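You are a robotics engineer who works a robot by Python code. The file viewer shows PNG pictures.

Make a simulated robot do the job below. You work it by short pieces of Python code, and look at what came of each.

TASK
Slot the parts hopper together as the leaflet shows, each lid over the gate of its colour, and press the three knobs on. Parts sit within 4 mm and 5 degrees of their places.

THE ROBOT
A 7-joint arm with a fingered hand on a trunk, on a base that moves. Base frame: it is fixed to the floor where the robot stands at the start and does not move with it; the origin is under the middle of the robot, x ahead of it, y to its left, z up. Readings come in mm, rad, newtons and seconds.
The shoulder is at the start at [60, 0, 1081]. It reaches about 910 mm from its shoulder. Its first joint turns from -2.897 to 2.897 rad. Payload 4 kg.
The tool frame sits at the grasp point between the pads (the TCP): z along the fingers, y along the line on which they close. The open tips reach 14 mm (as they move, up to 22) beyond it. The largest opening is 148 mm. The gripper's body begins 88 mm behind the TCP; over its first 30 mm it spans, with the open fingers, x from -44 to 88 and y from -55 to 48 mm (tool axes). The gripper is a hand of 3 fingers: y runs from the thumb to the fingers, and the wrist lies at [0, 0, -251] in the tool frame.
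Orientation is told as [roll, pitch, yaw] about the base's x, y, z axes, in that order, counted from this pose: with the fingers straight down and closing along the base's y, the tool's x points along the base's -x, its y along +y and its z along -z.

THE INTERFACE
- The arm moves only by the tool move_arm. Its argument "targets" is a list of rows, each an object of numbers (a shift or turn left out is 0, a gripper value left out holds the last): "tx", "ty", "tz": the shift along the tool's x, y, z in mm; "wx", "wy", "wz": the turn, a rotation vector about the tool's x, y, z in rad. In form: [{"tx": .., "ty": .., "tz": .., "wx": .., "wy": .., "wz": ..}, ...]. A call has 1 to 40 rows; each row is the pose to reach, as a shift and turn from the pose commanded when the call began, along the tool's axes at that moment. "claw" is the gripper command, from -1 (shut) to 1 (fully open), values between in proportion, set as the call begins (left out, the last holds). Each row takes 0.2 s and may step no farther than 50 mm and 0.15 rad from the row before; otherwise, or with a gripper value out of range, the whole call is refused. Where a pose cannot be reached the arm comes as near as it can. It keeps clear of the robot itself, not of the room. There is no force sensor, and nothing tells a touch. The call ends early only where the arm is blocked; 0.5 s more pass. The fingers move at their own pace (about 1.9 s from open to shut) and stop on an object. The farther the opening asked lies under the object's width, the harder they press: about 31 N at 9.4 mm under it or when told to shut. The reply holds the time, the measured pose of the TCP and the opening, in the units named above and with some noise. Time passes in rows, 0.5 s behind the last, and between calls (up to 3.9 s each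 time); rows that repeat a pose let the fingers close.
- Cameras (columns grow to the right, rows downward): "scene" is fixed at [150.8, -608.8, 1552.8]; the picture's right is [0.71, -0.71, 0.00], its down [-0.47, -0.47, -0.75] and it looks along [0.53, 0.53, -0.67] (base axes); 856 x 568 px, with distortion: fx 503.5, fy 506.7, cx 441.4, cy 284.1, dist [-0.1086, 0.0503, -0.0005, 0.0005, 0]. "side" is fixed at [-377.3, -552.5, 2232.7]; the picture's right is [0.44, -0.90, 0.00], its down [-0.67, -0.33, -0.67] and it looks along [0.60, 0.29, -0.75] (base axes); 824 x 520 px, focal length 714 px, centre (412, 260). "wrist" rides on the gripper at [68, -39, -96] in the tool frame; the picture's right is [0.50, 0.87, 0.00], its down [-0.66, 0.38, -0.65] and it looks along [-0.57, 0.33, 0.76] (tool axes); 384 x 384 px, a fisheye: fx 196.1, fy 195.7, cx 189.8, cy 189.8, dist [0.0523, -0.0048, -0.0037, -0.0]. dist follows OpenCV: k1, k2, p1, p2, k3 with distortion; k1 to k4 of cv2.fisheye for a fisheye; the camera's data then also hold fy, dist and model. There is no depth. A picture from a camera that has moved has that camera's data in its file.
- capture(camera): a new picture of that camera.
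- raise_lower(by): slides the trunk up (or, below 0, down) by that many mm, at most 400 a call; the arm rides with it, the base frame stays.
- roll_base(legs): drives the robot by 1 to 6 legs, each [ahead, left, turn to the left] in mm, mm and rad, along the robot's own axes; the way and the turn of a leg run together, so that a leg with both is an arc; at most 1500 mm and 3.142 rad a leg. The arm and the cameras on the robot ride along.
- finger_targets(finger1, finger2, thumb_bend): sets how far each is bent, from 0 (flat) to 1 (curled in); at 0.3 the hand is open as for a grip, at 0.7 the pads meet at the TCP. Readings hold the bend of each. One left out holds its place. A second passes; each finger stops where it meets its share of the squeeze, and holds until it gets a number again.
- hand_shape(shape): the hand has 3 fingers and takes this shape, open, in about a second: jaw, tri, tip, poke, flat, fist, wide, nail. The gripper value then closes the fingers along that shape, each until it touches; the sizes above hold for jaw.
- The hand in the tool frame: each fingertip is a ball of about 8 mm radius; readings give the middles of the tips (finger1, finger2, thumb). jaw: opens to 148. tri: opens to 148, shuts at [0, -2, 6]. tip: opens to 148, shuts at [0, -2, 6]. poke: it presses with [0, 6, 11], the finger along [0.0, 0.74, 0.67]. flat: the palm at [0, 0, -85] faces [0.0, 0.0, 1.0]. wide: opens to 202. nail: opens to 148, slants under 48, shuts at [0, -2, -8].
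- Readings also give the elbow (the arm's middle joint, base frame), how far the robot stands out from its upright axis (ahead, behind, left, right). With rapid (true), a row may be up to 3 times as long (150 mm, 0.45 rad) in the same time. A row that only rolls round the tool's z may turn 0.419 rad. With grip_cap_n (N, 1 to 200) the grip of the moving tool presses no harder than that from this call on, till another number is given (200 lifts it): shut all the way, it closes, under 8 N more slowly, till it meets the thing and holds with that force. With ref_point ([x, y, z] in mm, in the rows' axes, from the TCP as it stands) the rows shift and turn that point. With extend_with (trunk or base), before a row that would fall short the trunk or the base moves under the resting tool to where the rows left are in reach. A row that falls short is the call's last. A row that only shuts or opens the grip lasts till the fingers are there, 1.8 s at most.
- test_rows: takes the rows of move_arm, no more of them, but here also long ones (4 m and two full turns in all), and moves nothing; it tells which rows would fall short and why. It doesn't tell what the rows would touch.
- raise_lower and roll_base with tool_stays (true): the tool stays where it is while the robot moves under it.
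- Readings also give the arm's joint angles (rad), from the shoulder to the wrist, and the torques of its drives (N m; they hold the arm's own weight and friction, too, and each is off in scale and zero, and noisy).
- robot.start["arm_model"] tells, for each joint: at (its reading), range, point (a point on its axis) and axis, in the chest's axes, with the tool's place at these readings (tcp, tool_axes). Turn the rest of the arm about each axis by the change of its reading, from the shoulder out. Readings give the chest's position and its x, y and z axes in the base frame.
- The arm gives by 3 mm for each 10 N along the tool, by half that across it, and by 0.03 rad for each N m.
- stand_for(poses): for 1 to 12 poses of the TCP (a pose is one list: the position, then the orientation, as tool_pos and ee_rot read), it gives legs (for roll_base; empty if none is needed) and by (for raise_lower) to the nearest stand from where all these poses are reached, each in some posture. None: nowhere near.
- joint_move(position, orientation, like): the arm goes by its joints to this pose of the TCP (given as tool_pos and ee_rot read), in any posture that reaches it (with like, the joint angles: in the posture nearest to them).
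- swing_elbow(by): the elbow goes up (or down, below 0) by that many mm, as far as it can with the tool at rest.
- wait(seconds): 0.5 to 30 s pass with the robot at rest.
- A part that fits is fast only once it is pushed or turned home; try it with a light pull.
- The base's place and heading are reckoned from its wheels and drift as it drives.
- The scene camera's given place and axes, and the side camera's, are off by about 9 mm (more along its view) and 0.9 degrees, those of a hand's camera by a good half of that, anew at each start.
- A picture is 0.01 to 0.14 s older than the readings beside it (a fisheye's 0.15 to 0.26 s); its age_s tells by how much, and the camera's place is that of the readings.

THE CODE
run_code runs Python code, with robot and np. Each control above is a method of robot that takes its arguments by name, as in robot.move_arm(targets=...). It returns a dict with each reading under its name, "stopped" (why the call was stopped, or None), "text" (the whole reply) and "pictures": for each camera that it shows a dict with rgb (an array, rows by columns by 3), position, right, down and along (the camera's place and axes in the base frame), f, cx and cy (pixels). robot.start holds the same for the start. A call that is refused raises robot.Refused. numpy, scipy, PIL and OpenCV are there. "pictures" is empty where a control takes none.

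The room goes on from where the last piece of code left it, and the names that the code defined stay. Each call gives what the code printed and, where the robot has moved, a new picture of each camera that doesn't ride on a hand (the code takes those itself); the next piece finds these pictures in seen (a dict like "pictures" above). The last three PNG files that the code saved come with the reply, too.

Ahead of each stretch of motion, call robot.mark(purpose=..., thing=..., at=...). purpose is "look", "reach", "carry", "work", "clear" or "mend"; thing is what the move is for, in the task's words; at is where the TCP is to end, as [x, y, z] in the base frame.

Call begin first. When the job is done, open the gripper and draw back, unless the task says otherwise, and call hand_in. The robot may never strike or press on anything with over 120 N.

Request:
begin()

```text
The code runs in /workdir/runs/start0.
clock: 0.0
tool_pos: [250.6, -227.2, 1089.0]
ee_rot: [0.0, 0.0, -0.001]
grip_width: 148.0
shape: jaw
bend: [0.3, 0.3, 0.3]
fingertips: [[71.7, 40.7, 6.8], [-70.8, 41.0, 6.2], [0.1, -82.3, 6.9]]
joint angles: [0.435, -0.178, -0.384, 2.091, -0.072, 1.216, -2.36]
joint torques: [0.07, -4.29, 0.52, -6.11, -0.04, -0.04, -0.01]
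elbow: [29.6, -0.8, 1418.3]
trunk travel left (down, up): [-516.0, 74.0]
robot x, y, heading: [0.5, -0.8, -0.004]
stands out: [334.0, 285.0, 320.0, 318.0]
chest position: [1.0, 0.4, 1080.0]
chest axes: [[1.0, 0.0, 0.0], [0.0, 1.0, 0.0], [0.0, 0.0, 1.0]]
at 0 s; pictures: scene, side
```

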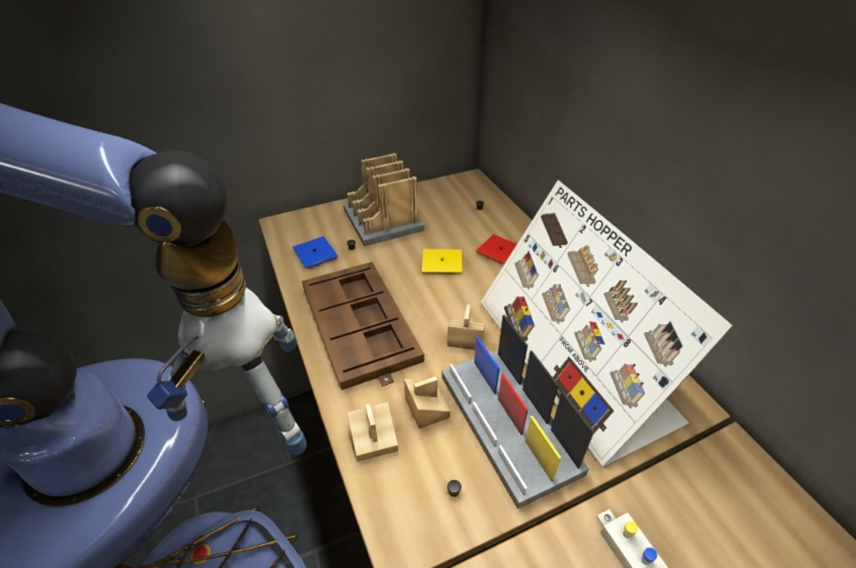

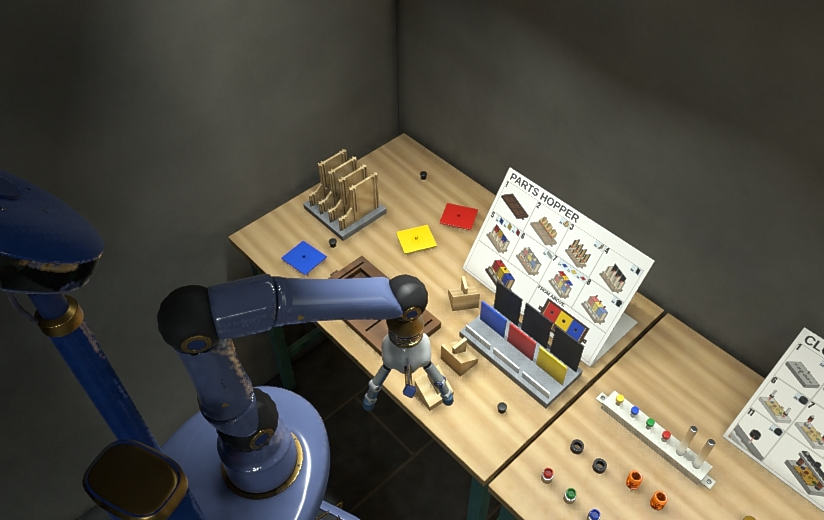

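```python
import numpy as np, cv2, os, json
from PIL import Image
st=robot.start
print(st.keys())
print(st['text'])
print(st['arm_model'])
for k,v in st['pictures'].items():
    print(k,{a:(b if a!='rgb' else b.shape) for a,b in v.items()})
def crop(img,box,s,name):
    im=Image.fromarray(img).crop(box)
    im=im.resize((int(im.width*s),int(im.height*s)),Image.LANCZOS); im.save(name)
sc=st['pictures']['scene']['rgb']
crop(sc,(470,170,740,470),4,'a.png')
crop(sc,(280,140,540,400),4,'b.png')
crop(sc,(330,290,620,520),4,'c.png')
```

```text
dict_keys(['stopped', 'text', 'clock', 'tool_pos', 'ee_rot', 'grip_width', 'shape', 'bend', 'fingertips', 'joint angles', 'joint torques', 'elbow', 'trunk travel left (down, up)', 'robot x, y, heading', 'stands out', 'chest position', 'chest axes', 'pictures', 'arm_model'])
clock: 0.0
tool_pos: [250.6, -227.2, 1089.0]
ee_rot: [0.0, 0.0, -0.001]
grip_width: 148.0
shape: jaw
bend: [0.3, 0.3, 0.3]
fingertips: [[71.7, 40.7, 6.8], [-70.8, 41.0, 6.2], [0.1, -82.3, 6.9]]
joint angles: [0.435, -0.178, -0.384, 2.091, -0.072, 1.216, -2.36]
joint torques: [0.07, -4.29, 0.52, -6.11, -0.04, -0.04, -0.01]
elbow: [29.6, -0.8, 1418.3]
trunk travel left (down, up): [-516.0, 74.0]
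robot x, y, heading: [0.5, -0.8, -0.004]
stands out: [334.0, 285.0, 320.0, 318.0]
chest position: [1.0, 0.4, 1080.0]
chest axes: [[1.0, 0.0, 0.0], [0.0, 1.0, 0.0], [0.0, 0.0, 1.0]]
{'at': [0.43441, -0.17837, -0.38415, 2.0909, -0.07103, 1.21702, -2.35934], 'range': [[-2.86234, 2.86234], [-1.46608, 2.05949], [-2.56563, 2.56563], [0.03491, 2.56563], [-2.86234, 2.86234], [-2.00713, 2.00713], [-3.00197, 3.00197]], 'point': [[60.0, 0.0, -161.7], [60.0, 0.0, 0.2], [43.8, 7.5, 99.6], [30.3, -1.3, 337.5], [105.8, -81.0, 335.8], [251.2, -227.3, 259.6], [251.2, -227.3, 189.6]], 'axis': [[0.0, 0.0, -1.0], [0.4209, 0.9071, 0.0], [-0.1609, 0.0747, 0.9841], [0.7248, 0.6857, 0.0665], [0.6613, -0.6654, -0.3464], [0.7093, 0.7049, 0.0], [0.0, 0.0, -1.0]], 'slides': [False, False, False, False, False, False, False], 'tcp': [251.2, -227.3, 8.9], 'tool_axes': [[-1.0, 0.0, 0.0], [0.0, 1.0, 0.0], [0.0, 0.0, -1.0]]}
scene {'position': array([ 150.8, -608.8, 1552.8]), 'right': array([ 0.7071, -0.7071,  0.    ]), 'down': array([-0.4706, -0.4706, -0.7464]), 'along': array([ 0.5278,  0.5278, -0.6655]), 'f': 503.5, 'cx': 441.4, 'cy': 284.1, 'fy': 506.7, 'dist': array([-0.1086,  0.0503, -0.0005,  0.0005,  0.    ]), 'model': 'radial', 'age_s': 0.107, 'rgb': (568, 856, 3)}
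wrist {'position': array([ 184.9, -265.5, 1186. ]), 'right': array([-0.5002,  0.8659, -0.0014]), 'down': array([0.6539, 0.3788, 0.6549]), 'along': array([ 0.5676,  0.3267, -0.7556]), 'f': 196.1, 'cx': 189.8, 'cy': 189.8, 'fy': 195.7, 'dist': array([ 0.0523, -0.0048, -0.0037, -0.    ]), 'model': 'fisheye', 'age_s': 0.205, 'rgb': (384, 384, 3)}
side {'position': array([-377.3, -552.5, 2232.7]), 'right': array([ 0.4413, -0.8973,  0.    ]), 'down': array([-0.6697, -0.3294, -0.6655]), 'along': array([ 0.5972,  0.2937, -0.7464]), 'f': 714.3, 'cx': 412.0, 'cy': 260.0, 'age_s': 0.104, 'rgb': (520, 824, 3)}
at 0 s; pictures: a.png, b.png, c.png
```

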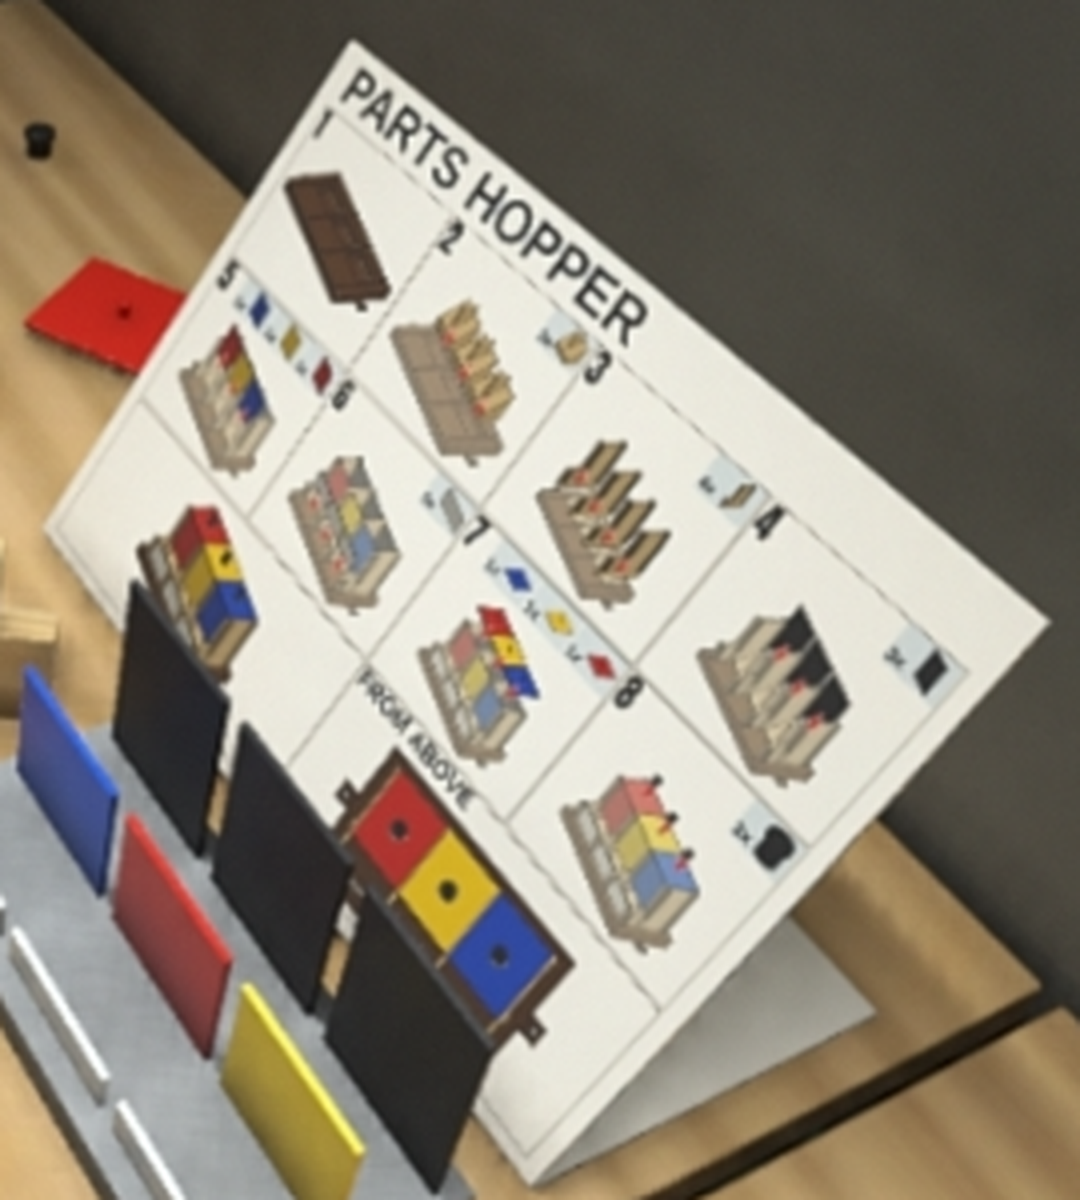

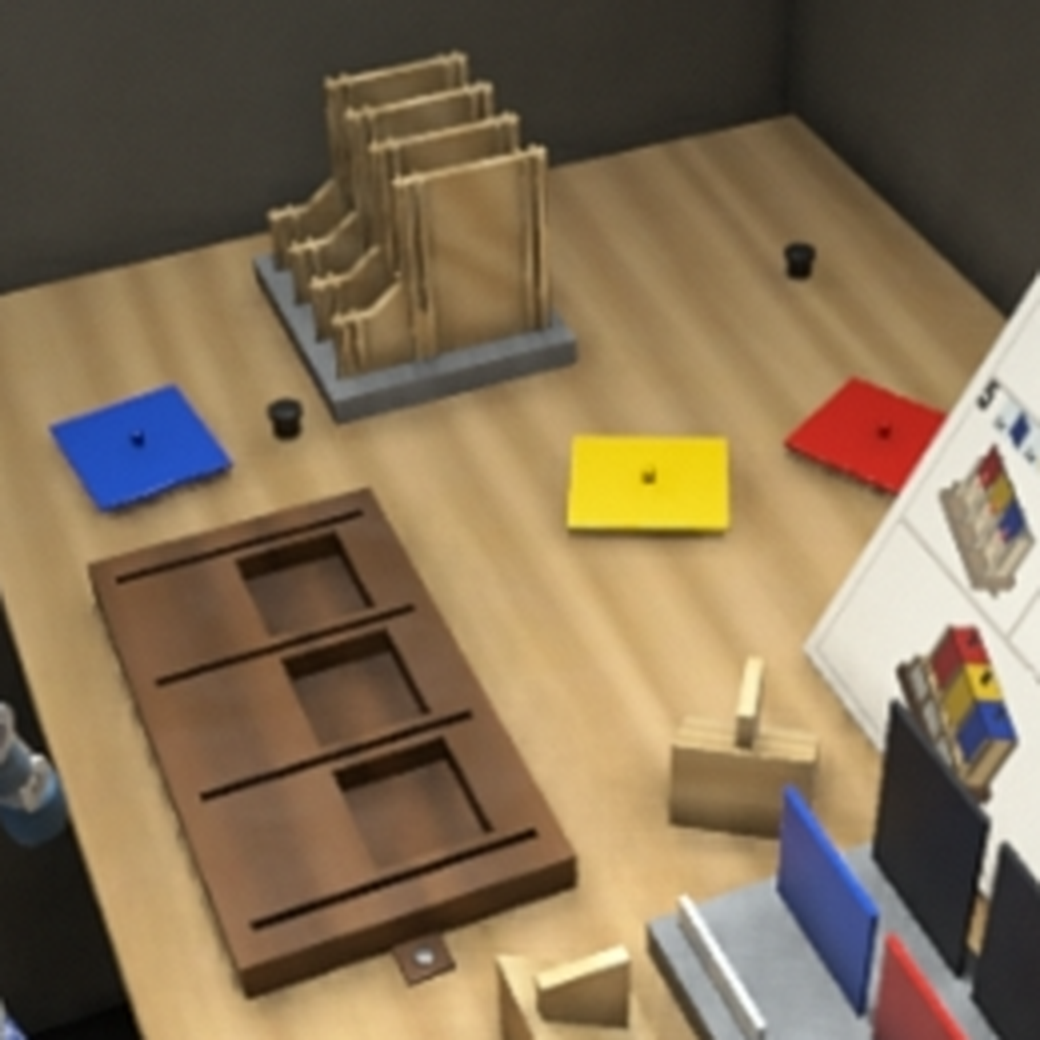

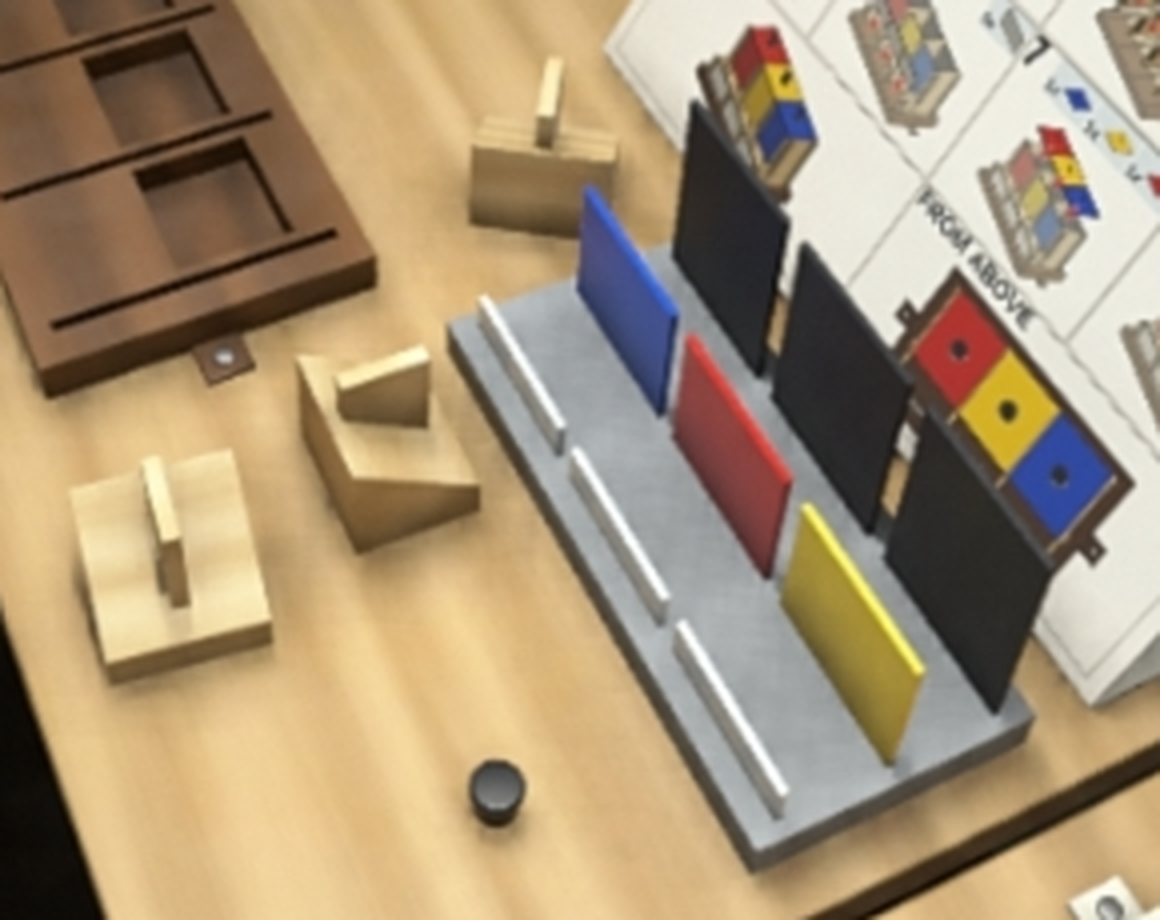

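```python
r=robot.capture(camera='scene')
print(r['text'])
print(r.keys())
def grab(cam,n=8):
    acc=None
    for i in range(n):
        r=robot.capture(camera=cam)
        p=r['pictures'][cam]
        acc=p['rgb'].astype(np.float32) if acc is None else acc+p['rgb']
    q=dict(p); q['rgb']=np.clip(acc/n+0.5,0,255).astype(np.uint8); q['rgbf']=acc/n; q['rd']={k:v for k,v in r.items() if k not in('pictures',)}
    return q
S0=grab('scene',16); D0=grab('side',16); W0=grab('wrist',8)
print(W0['rd']['clock'])
Image.fromarray(S0['rgb']).save('S0.png');Image.fromarray(D0['rgb']).save('D0.png')
crop(W0['rgb'],(0,0,384,384),2.5,'a.png')
crop(D0['rgb'],(220,120,680,440),3,'b.png')
# rectify leaflet
src=np.float32([[558,180],[732.5,325],[603,466],[481,302]])
dst=np.float32([[0,0],[1400,0],[1400,1000],[0,1000]])
H=cv2.getPerspectiveTransform(src,dst)
Image.fromarray(cv2.warpPerspective(S0['rgb'],H,(1400,1000),flags=cv2.INTER_LANCZOS4)).save('c.png')
```

```text
taken
dict_keys(['stopped', 'text', 'taken', 'pictures'])
Traceback (most recent call last):
  File "code2", line 14, in <module>
    print(W0['rd']['clock'])
          ~~~~~~~~^^^^^^^^^
KeyError: 'clock'
at 0 s; pictures: none, as the robot has not moved
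```

```python
print(r['taken'])
Image.fromarray(S0['rgb']).save('S0.png');Image.fromarray(D0['rgb']).save('D0.png')
crop(W0['rgb'],(0,0,384,384),2.5,'a.png')
crop(D0['rgb'],(220,120,680,440),3,'b.png')
# rectify leaflet
src=np.float32([[558,180],[732.5,325],[603,466],[481,302]])
dst=np.float32([[0,0],[1400,0],[1400,1000],[0,1000]])
H=cv2.getPerspectiveTransform(src,dst)
Image.fromarray(cv2.warpPerspective(S0['rgb'],H,(1400,1000),flags=cv2.INTER_LANCZOS4)).save('c.png')
print(os.getcwd(), os.listdir('.'))
```

```text
/workdir/runs/start0 ['now.json', '.link', '.new', 'D0.png', 'a.png', '.mark', 'c.png', '.shown', 'printed.txt', 'pics', 'S0.png', 'b.png']
at 0 s; pictures: a.png, b.png, c.png
```

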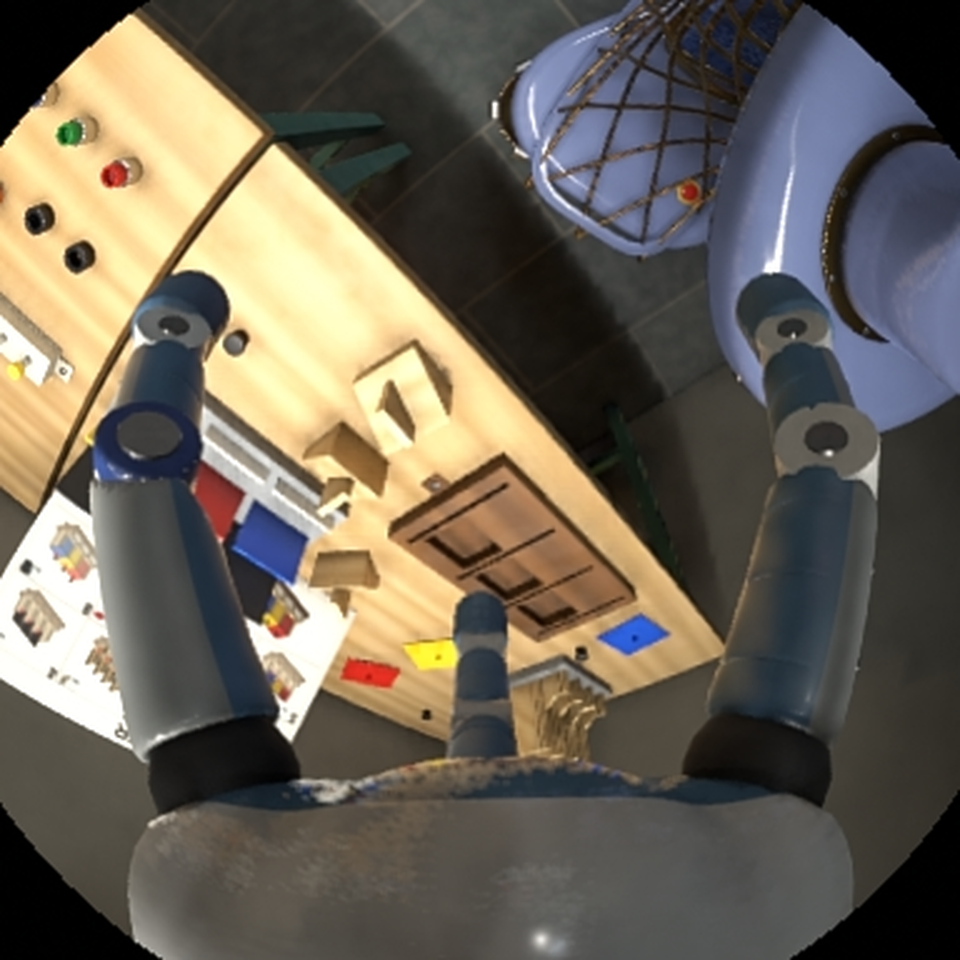

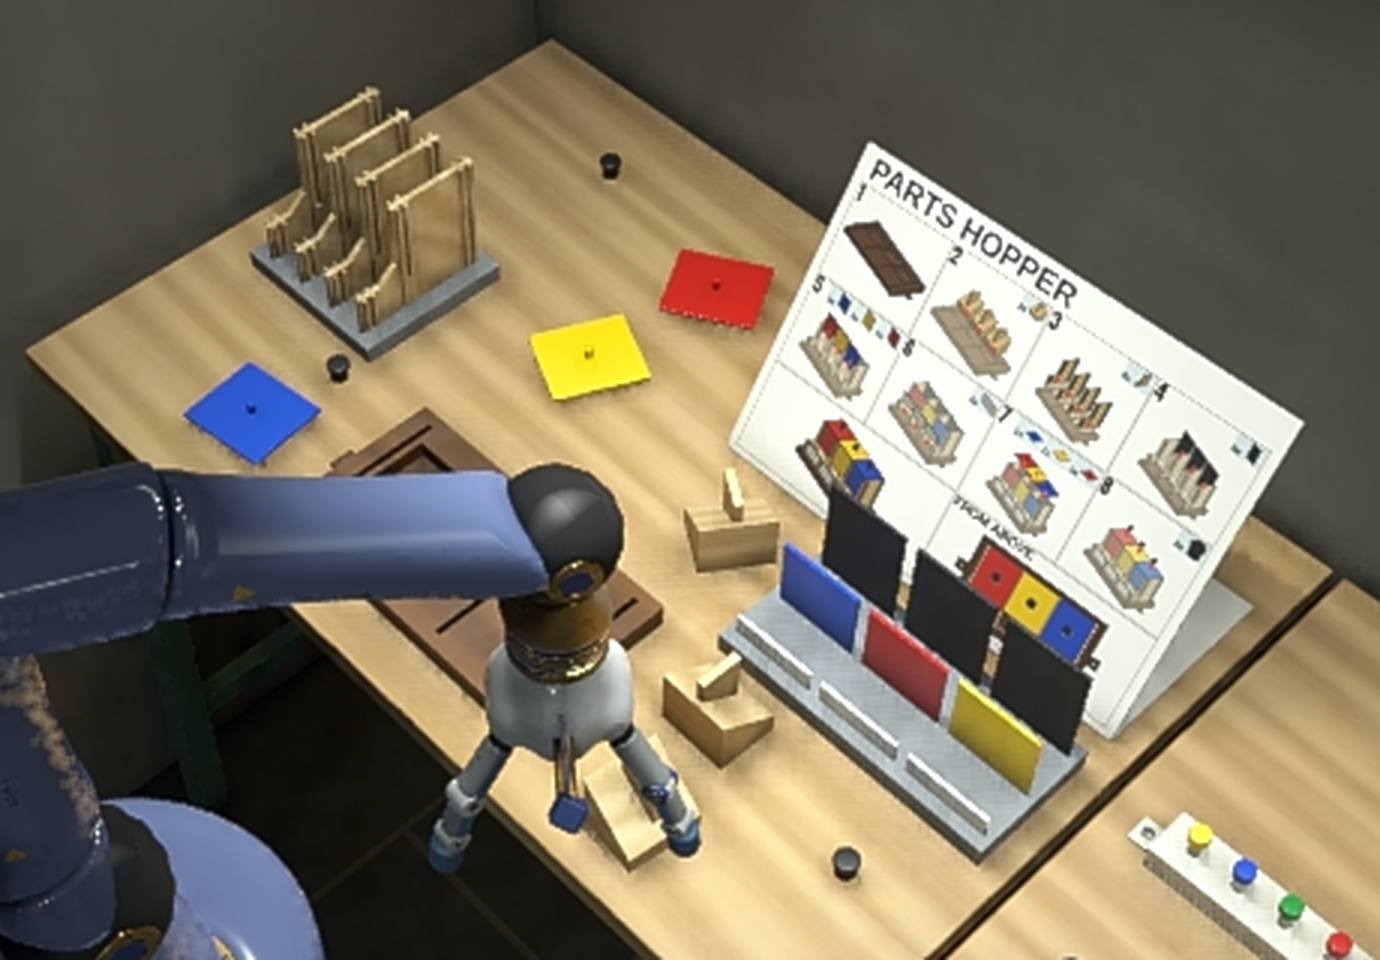

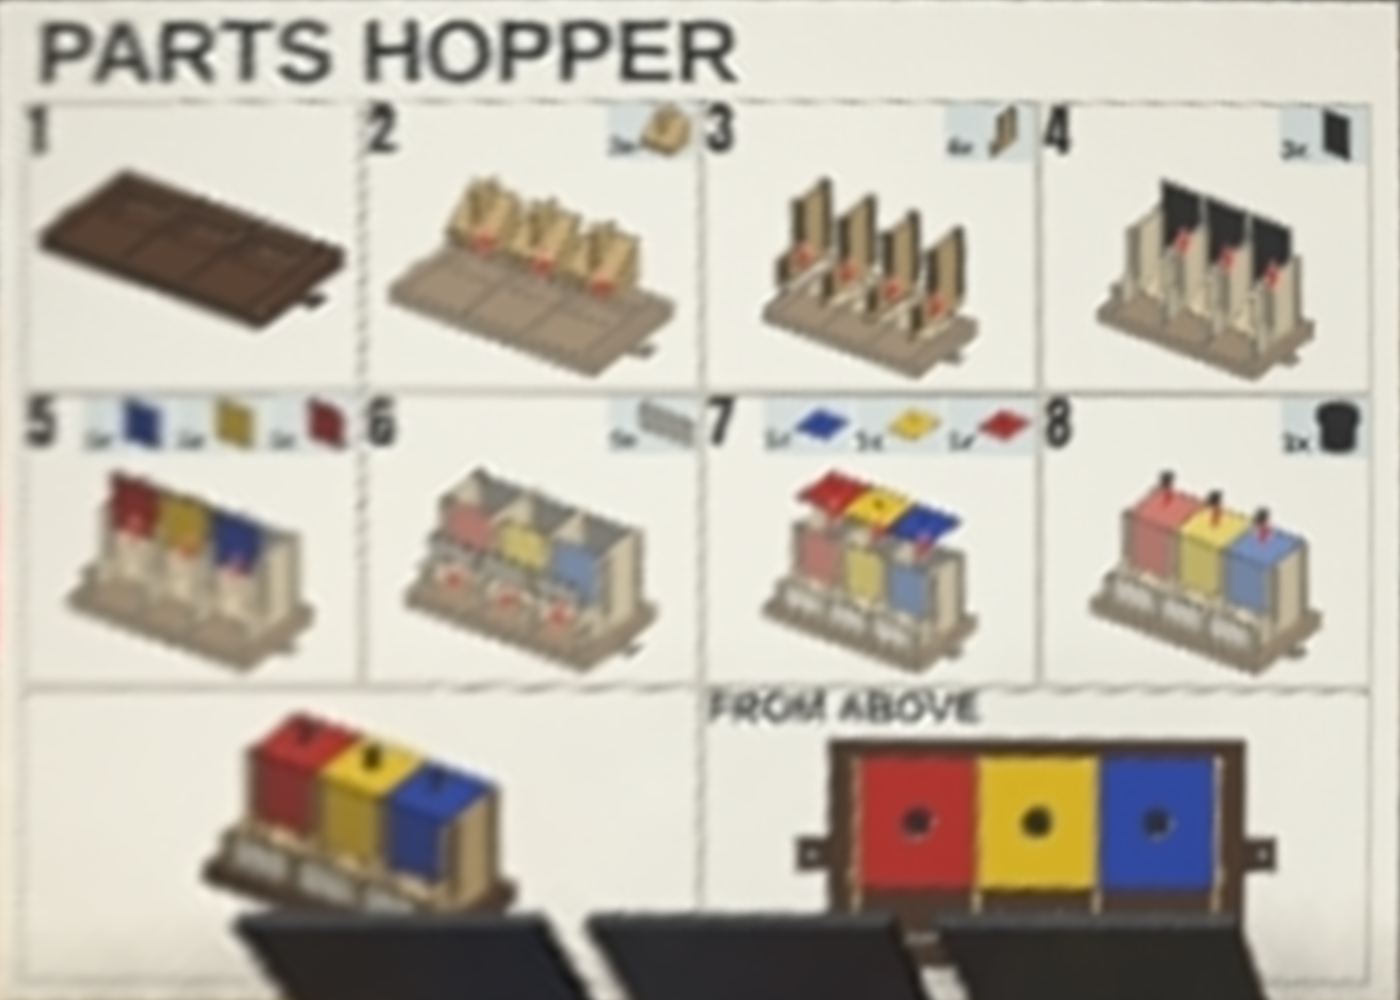

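```python
lib = r'''
import numpy as np, cv2
from PIL import Image, ImageDraw
from scipy.spatial.transform import Rotation as Rot
from scipy.optimize import least_squares
class Cam:
    def __init__(s,p):
        s.C=np.array(p['position'],float)
        R=np.array([p['right'],p['down'],p['along']],float).T
        u,_,vt=np.linalg.svd(R); s.R=u@vt
        s.fx=p['f']; s.fy=p.get('fy',p['f']); s.cx=p['cx']; s.cy=p['cy']
        s.model=p.get('model','pin'); s.d=np.array(p.get('dist',[0,0,0,0,0]),float)
        s.img=p.get('rgb'); s.imgf=p.get('rgbf')
    def copy(s):
        import copy; return copy.copy(s)
    def proj(s,P):
        P=np.asarray(P,float); sh=P.shape[:-1]
        X=(P.reshape(-1,3)-s.C)@s.R
        if s.model=='fisheye':
            r=np.hypot(X[:,0],X[:,1]); th=np.arctan2(r,X[:,2]); k=s.d
            td=th*(1+k[0]*th**2+k[1]*th**4+k[2]*th**6+k[3]*th**8)
            x=X[:,0]/np.maximum(r,1e-9)*td; y=X[:,1]/np.maximum(r,1e-9)*td
        else:
            x0=X[:,0]/X[:,2]; y0=X[:,1]/X[:,2]; k1,k2,p1,p2,k3=s.d; r2=x0*x0+y0*y0
            f=1+k1*r2+k2*r2*r2+k3*r2**3
            x=x0*f+2*p1*x0*y0+p2*(r2+2*x0*x0); y=y0*f+p1*(r2+2*y0*y0)+2*p2*x0*y0
        return np.stack([s.fx*x+s.cx,s.fy*y+s.cy],-1).reshape(sh+(2,))
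    def ray(s,uv):
        uv=np.asarray(uv,float); sh=uv.shape[:-1]; uv=uv.reshape(-1,2)
        x=(uv[:,0]-s.cx)/s.fx; y=(uv[:,1]-s.cy)/s.fy
        if s.model=='fisheye':
            td=np.hypot(x,y); th=td.copy(); k=s.d
            for i in range(20): th=td/(1+k[0]*th**2+k[1]*th**4+k[2]*th**6+k[3]*th**8)
            q=np.sin(th)/np.maximum(td,1e-9); D=np.stack([x*q,y*q,np.cos(th)],-1)
        else:
            k1,k2,p1,p2,k3=s.d; x0,y0=x.copy(),y.copy()
            for i in range(20):
                r2=x0*x0+y0*y0; f=1+k1*r2+k2*r2*r2+k3*r2**3
                x0,y0=(x-2*p1*x0*y0-p2*(r2+2*x0*x0))/f,(y-p1*(r2+2*y0*y0)-2*p2*x0*y0)/f
            D=np.stack([x0,y0,np.ones_like(x0)],-1); D/=np.linalg.norm(D,axis=1)[:,None]
        return (D@s.R.T).reshape(sh+(3,))
    def onz(s,uv,z):
        d=s.ray(uv); t=(z-s.C[2])/d[...,2]; return s.C+d*t[...,None]
    def onplane(s,uv,p0,n):
        d=s.ray(uv); n=np.asarray(n,float); t=np.dot(np.asarray(p0)-s.C,n)/(d@n); return s.C+d*np.asarray(t)[...,None]
def tri(obs):
    A=np.zeros((3,3)); b=np.zeros(3)
    for c,uv in obs:
        d=c.ray(uv); M=np.eye(3)-np.outer(d,d); A+=M; b+=M@c.C
    P=np.linalg.solve(A,b)
    return P,[np.round(c.proj(P)-uv,1) for c,uv in obs]
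def zoom(img,box,s,name=None,step=10,pts=None,lines=None,gain=1,gamma=1,grid=True):
    x0,y0,x1,y1=[int(v) for v in box]
    W,H=int((x1-x0)*s),int((y1-y0)*s)
    mx,my=np.meshgrid(x0+np.arange(W)/s,y0+np.arange(H)/s)
    o=cv2.remap(np.asarray(img,np.float32),mx.astype(np.float32),my.astype(np.float32),cv2.INTER_CUBIC)
    o=255*np.clip(o*gain/255,0,1)**gamma
    im=Image.fromarray(o.astype(np.uint8)); d=ImageDraw.Draw(im)
    if grid:
        for x in range((x0//step+1)*step,x1,step):
            d.line([((x-x0)*s,0),((x-x0)*s,8)],fill=(0,255,0)); d.text(((x-x0)*s-8,9),str(x),fill=(0,255,0))
        for y in range((y0//step+1)*step,y1,step):
            d.line([(0,(y-y0)*s),(8,(y-y0)*s)],fill=(0,255,0)); d.text((10,(y-y0)*s-5),str(y),fill=(0,255,0))
    if lines is not None:
        for L in lines:
            col=(0,255,255)
            if isinstance(L,tuple): L,col=L
            d.line([((p[0]-x0)*s,(p[1]-y0)*s) for p in L],fill=col)
    if pts is not None:
        for p in pts:
            u,v=(p[0]-x0)*s,(p[1]-y0)*s
            d.line([(u-5,v),(u+5,v)],fill=(255,0,255)); d.line([(u,v-5),(u,v+5)],fill=(255,0,255))
    if name: im.save(name)
    return im
def rect(c,o,ex,ey,xr,yr,s,name=None,step=10,gain=1,gamma=1,lines=None):
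    """plane view: columns along ex (xr), rows along ey (yr); s px per mm"""
    xs=np.arange(xr[0],xr[1],np.sign(xr[1]-xr[0])/s); ys=np.arange(yr[0],yr[1],np.sign(yr[1]-yr[0])/s)
    X,Y=np.meshgrid(xs,ys)
    P=np.asarray(o,float)+X[...,None]*np.asarray(ex,float)+Y[...,None]*np.asarray(ey,float)
    uv=c.proj(P).astype(np.float32)
    src=c.imgf if c.imgf is not None else c.img
    o_=cv2.remap(np.asarray(src,np.float32),uv[...,0],uv[...,1],cv2.INTER_CUBIC)
    o_=255*np.clip(o_*gain/255,0,1)**gamma
    im=Image.fromarray(o_.astype(np.uint8)); d=ImageDraw.Draw(im)
    fx=lambda x:abs(x-xr[0])*s; fy=lambda y:abs(y-yr[0])*s
    if step:
        for x in range(int(np.ceil(min(xr)/step))*step,int(max(xr)),step):
            d.line([(fx(x),0),(fx(x),8)],fill=(0,255,0)); d.text((fx(x)-8,9),str(x),fill=(0,255,0))
        for y in range(int(np.ceil(min(yr)/step))*step,int(max(yr)),step):
            d.line([(0,fy(y)),(8,fy(y))],fill=(0,255,0)); d.text((10,fy(y)-5),str(y),fill=(0,255,0))
    if lines is not None:
        sx=np.sign(xr[1]-xr[0]); sy=np.sign(yr[1]-yr[0])
        for L in lines: d.line([((p[0]-xr[0])*sx*s,(p[1]-yr[0])*sy*s) for p in L],fill=(0,255,255))
    if name: im.save(name)
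    return im
def top(c,z,xr,yr,s,name=None,**k):
    # picture up = +x, picture left = +y ; columns are y, rows are x
    return rect(c,[0,0,z],[0,1,0],[1,0,0],(max(yr),min(yr)),(max(xr),min(xr)),s,name,**k)
def hcat(ims,name=None):
    W=sum(i.width for i in ims); H=max(i.height for i in ims); o=Image.new('RGB',(W,H)); x=0
    for i in ims: o.paste(i,(x,0)); x+=i.width
    if name: o.save(name)
    return o
def vcat(ims,name=None):
    W=max(i.width for i in ims); H=sum(i.height for i in ims); o=Image.new('RGB',(W,H)); y=0
    for i in ims: o.paste(i,(0,y)); y+=i.height
    if name: o.save(name)
    return o
'''
open('lib.py','w').write(lib); exec(lib)
np.set_printoptions(precision=2,suppress=True,linewidth=160)
cs,cd,cw=Cam(S0),Cam(D0),Cam(W0)
for n,a,b in [('tablecornerFL',(259,219),(229,237)),('tablecornerBL',(478.5,169),(403.5,133)),('knob1',(351,243),(332.5,241.5)),('knob2',(479.5,203.5),(423,174)),('knob3',(454,486.5),(502,406.5)),('yellow',(442,258.5),(416,237.5)),('blue',(314.3,249.5),(303.7,256)),('red',(500.7,247.5),(458.5,215)),('tableBR',(730,417),(664,311)),('rackc',(519,507),(546,407))]:
    print(n,*tri([(cs,a),(cd,b)]))
zoom(S0['rgbf'],(335,145,435,250),11,'a.png')
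zoom(D0['rgbf'],(295,140,395,245),11,'b.png')
```

```text
tablecornerFL [574.75 462.13 845.62] [array([ 2.4, -4.5]), array([-1.2,  4.7])]
tablecornerBL [1199.16  263.93  818.18] [array([ 4.3, -4.1]), array([-3.3,  4.6])]
knob1 [672.75 200.86 856.37] [array([ 3. , -5.1]), array([-1.5,  5. ])]
knob2 [1032.33  114.84  839.19] [array([ 4.3, -4.5]), array([-3. ,  4.7])]
knob3 [ 397.16 -386.53  895.12] [array([-0.2, -5.7]), array([1.2, 3.4])]
yellow [786.64  13.92 851.21] [array([ 3.5, -5.1]), array([-2. ,  4.9])]
blue [596.42 240.82 856.95] [array([ 2.6, -5. ]), array([-1.2,  4.8])]
red [923.01 -47.2  840.77] [array([ 4.2, -4.7]), array([-2.7,  4.6])]
tableBR [1106.56 -641.91  550.92] [array([ 5.1, -0.5]), array([-3.8,  1.3])]
rackc [ 431.55 -471.19  906.21] [array([-1. , -5.4]), array([1.5, 3. ])]
at 0 s; pictures: a.png, b.png
```

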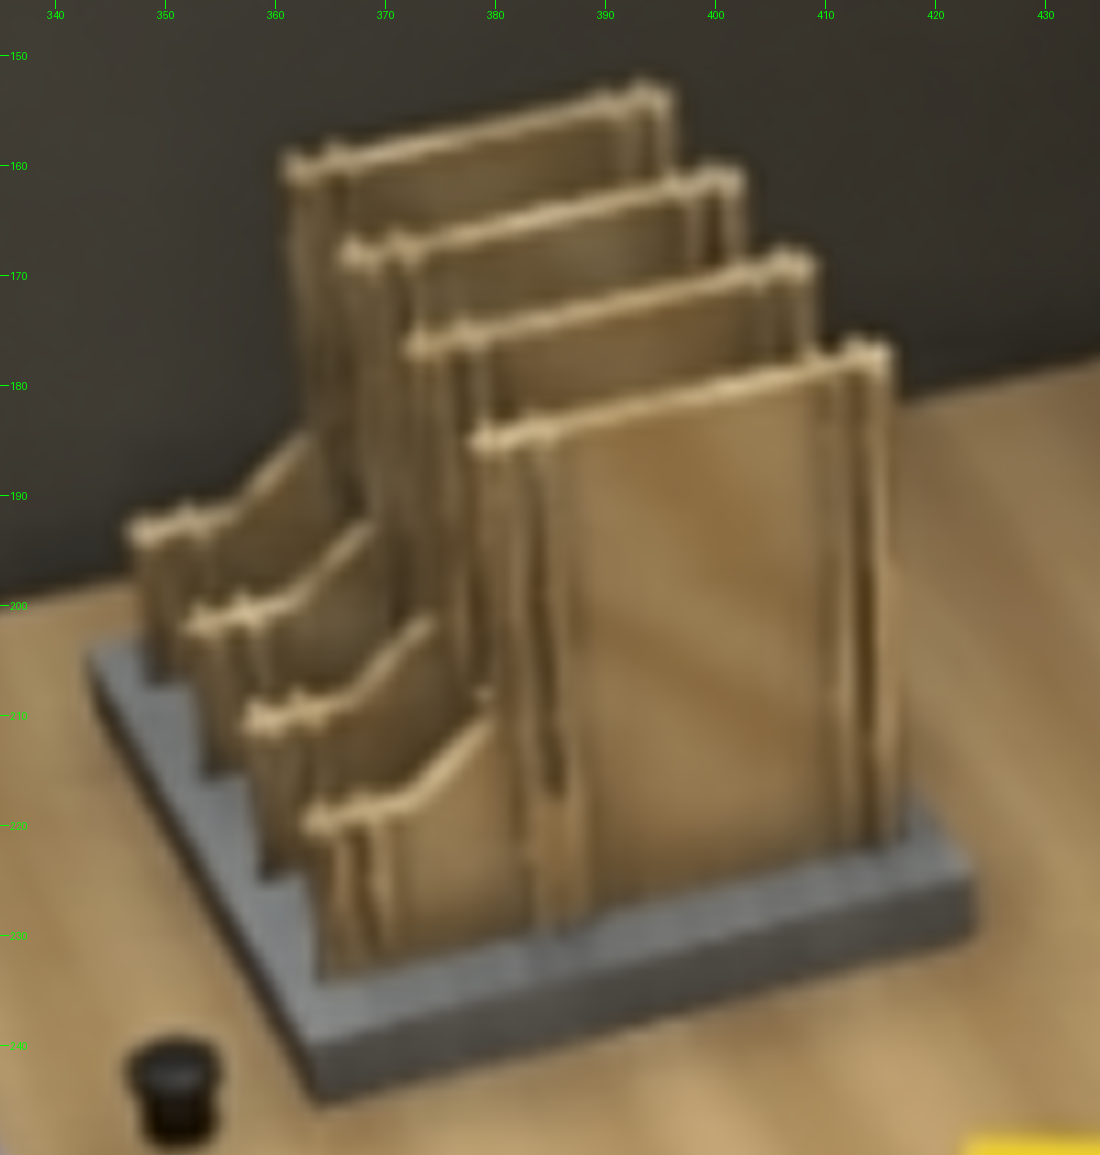

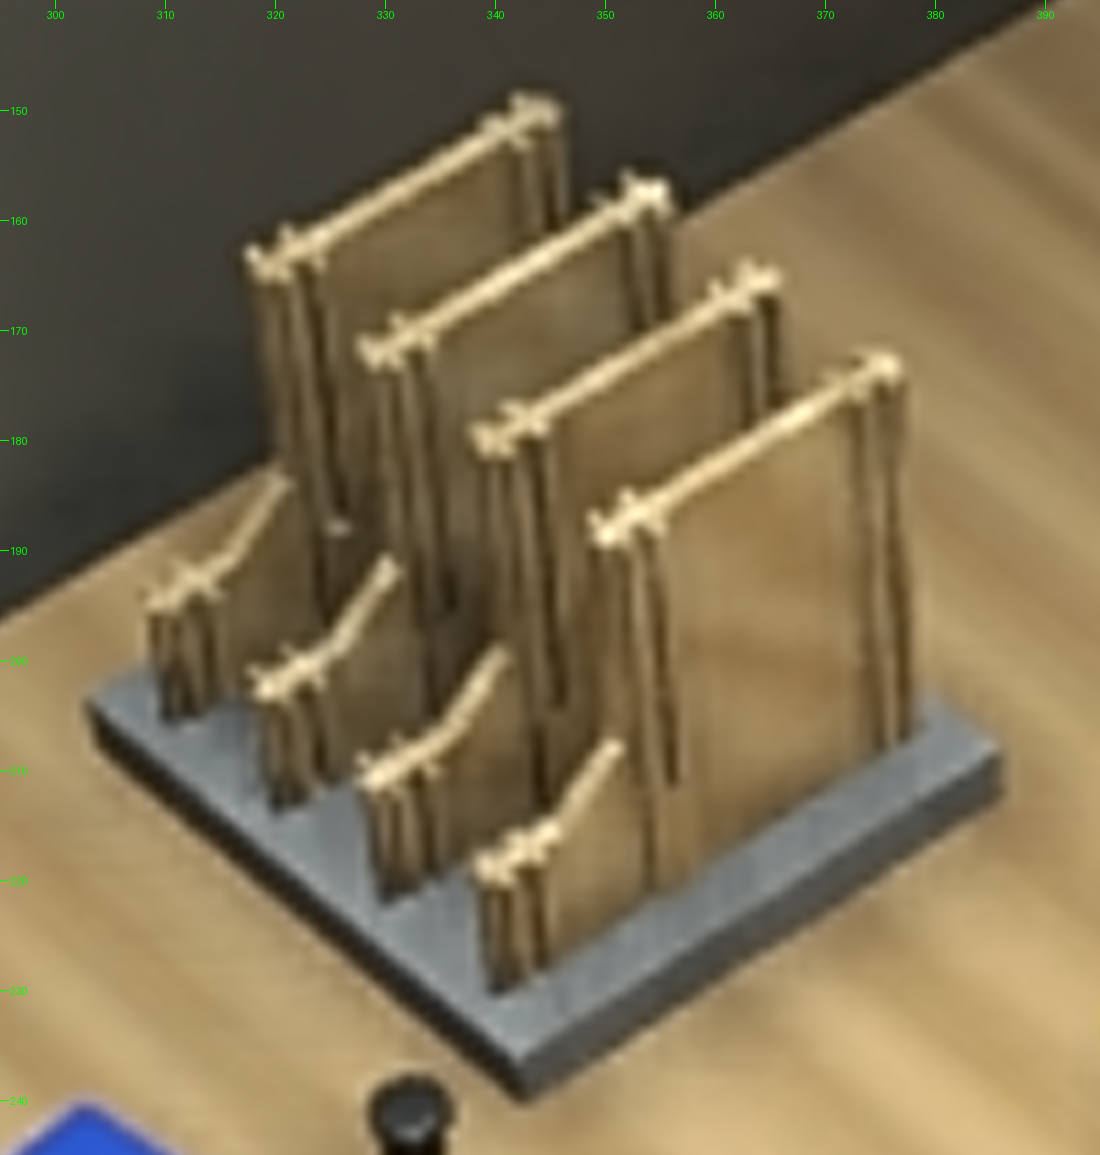

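```python
zoom(S0['rgbf'],(285,225,435,395),7,'a.png')
zoom(S0['rgbf'],(335,290,505,505),5.5,'b.png')
zoom(W0['rgbf'],(110,120,300,305),6.3,'c.png')
```

```text
at 0 s; pictures: a.png, b.png, c.png
```

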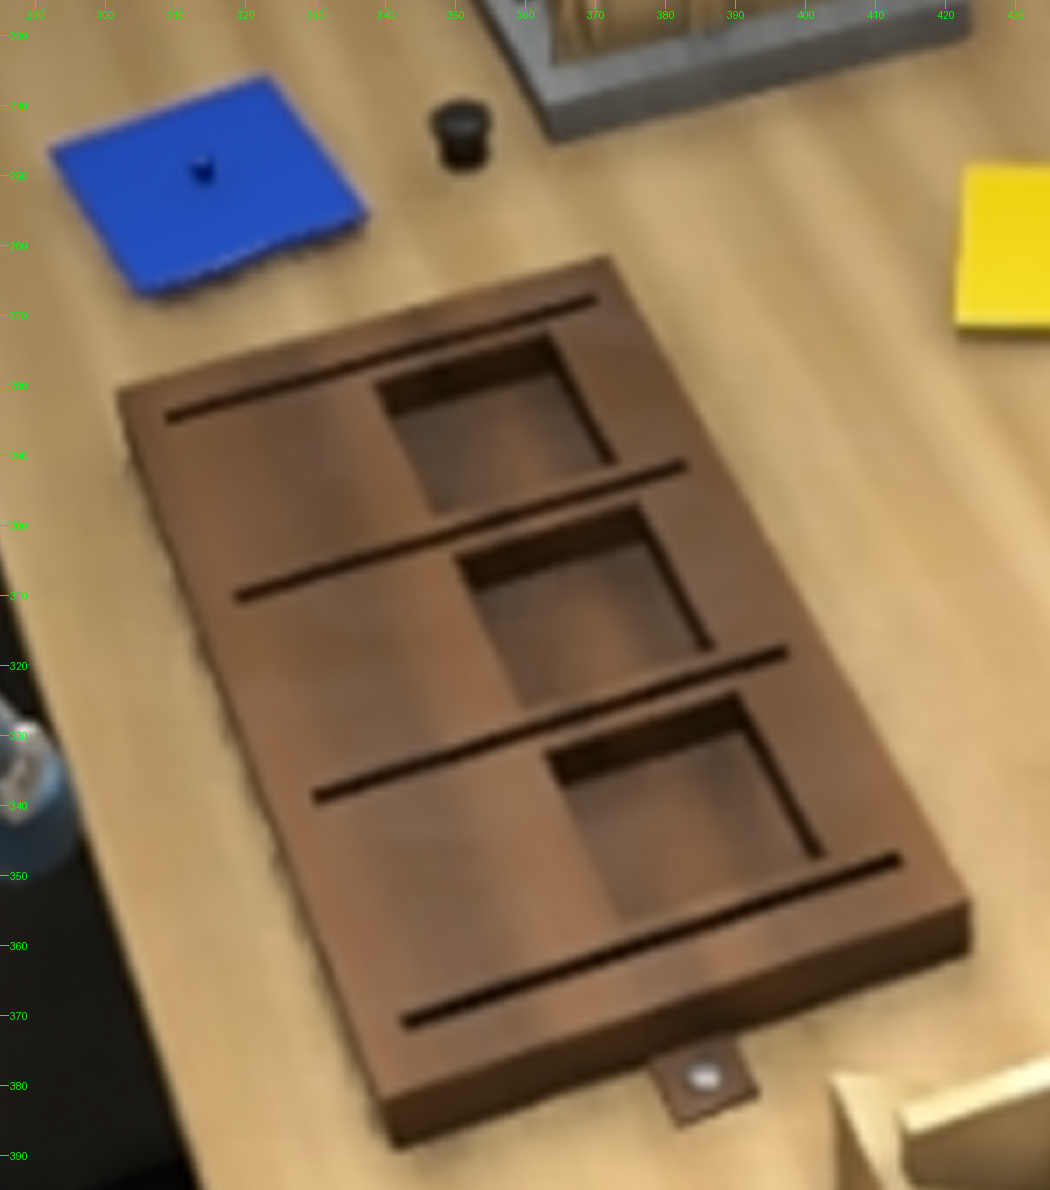

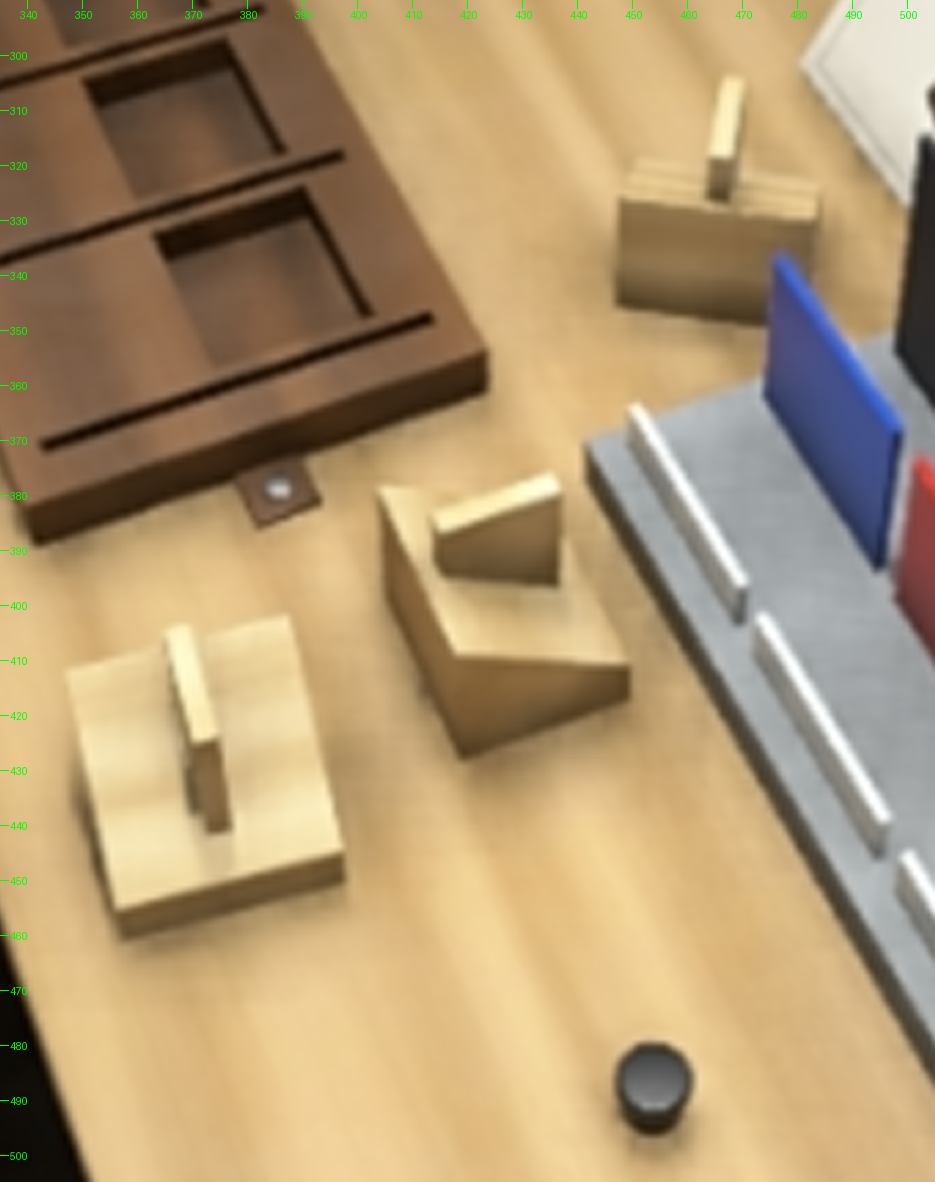

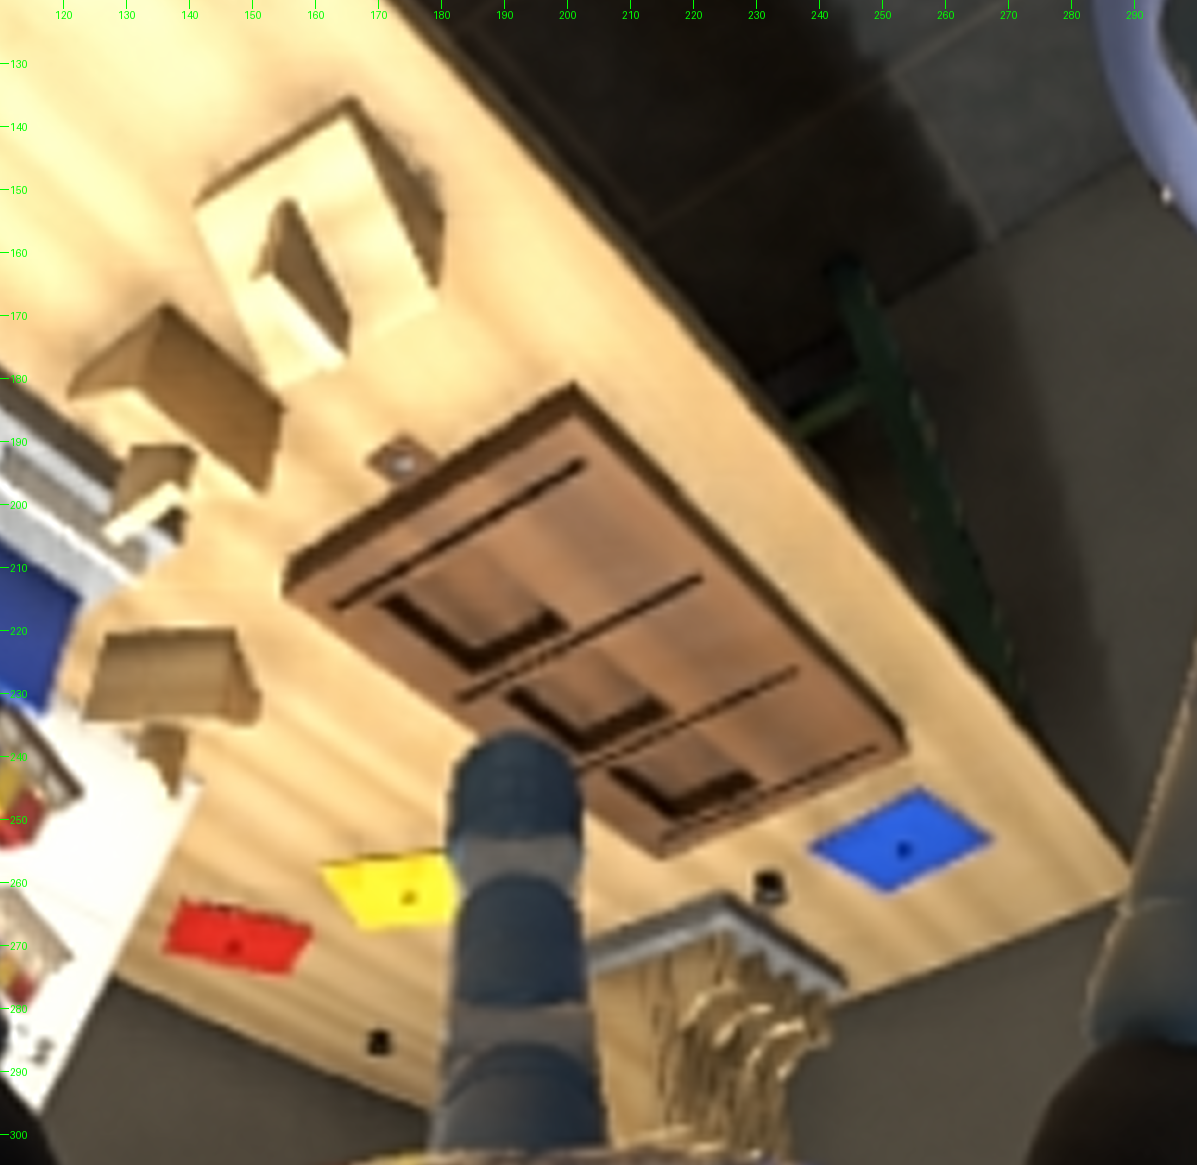

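```python
zoom(S0['rgbf'],(435,305,625,515),5.5,'a.png')
zoom(D0['rgbf'],(355,265,590,420),6,'b.png')
zoom(S0['rgbf'],(130,260,330,470),5.5,'c.png')
```

```text
at 0 s; pictures: a.png, b.png, c.png
```

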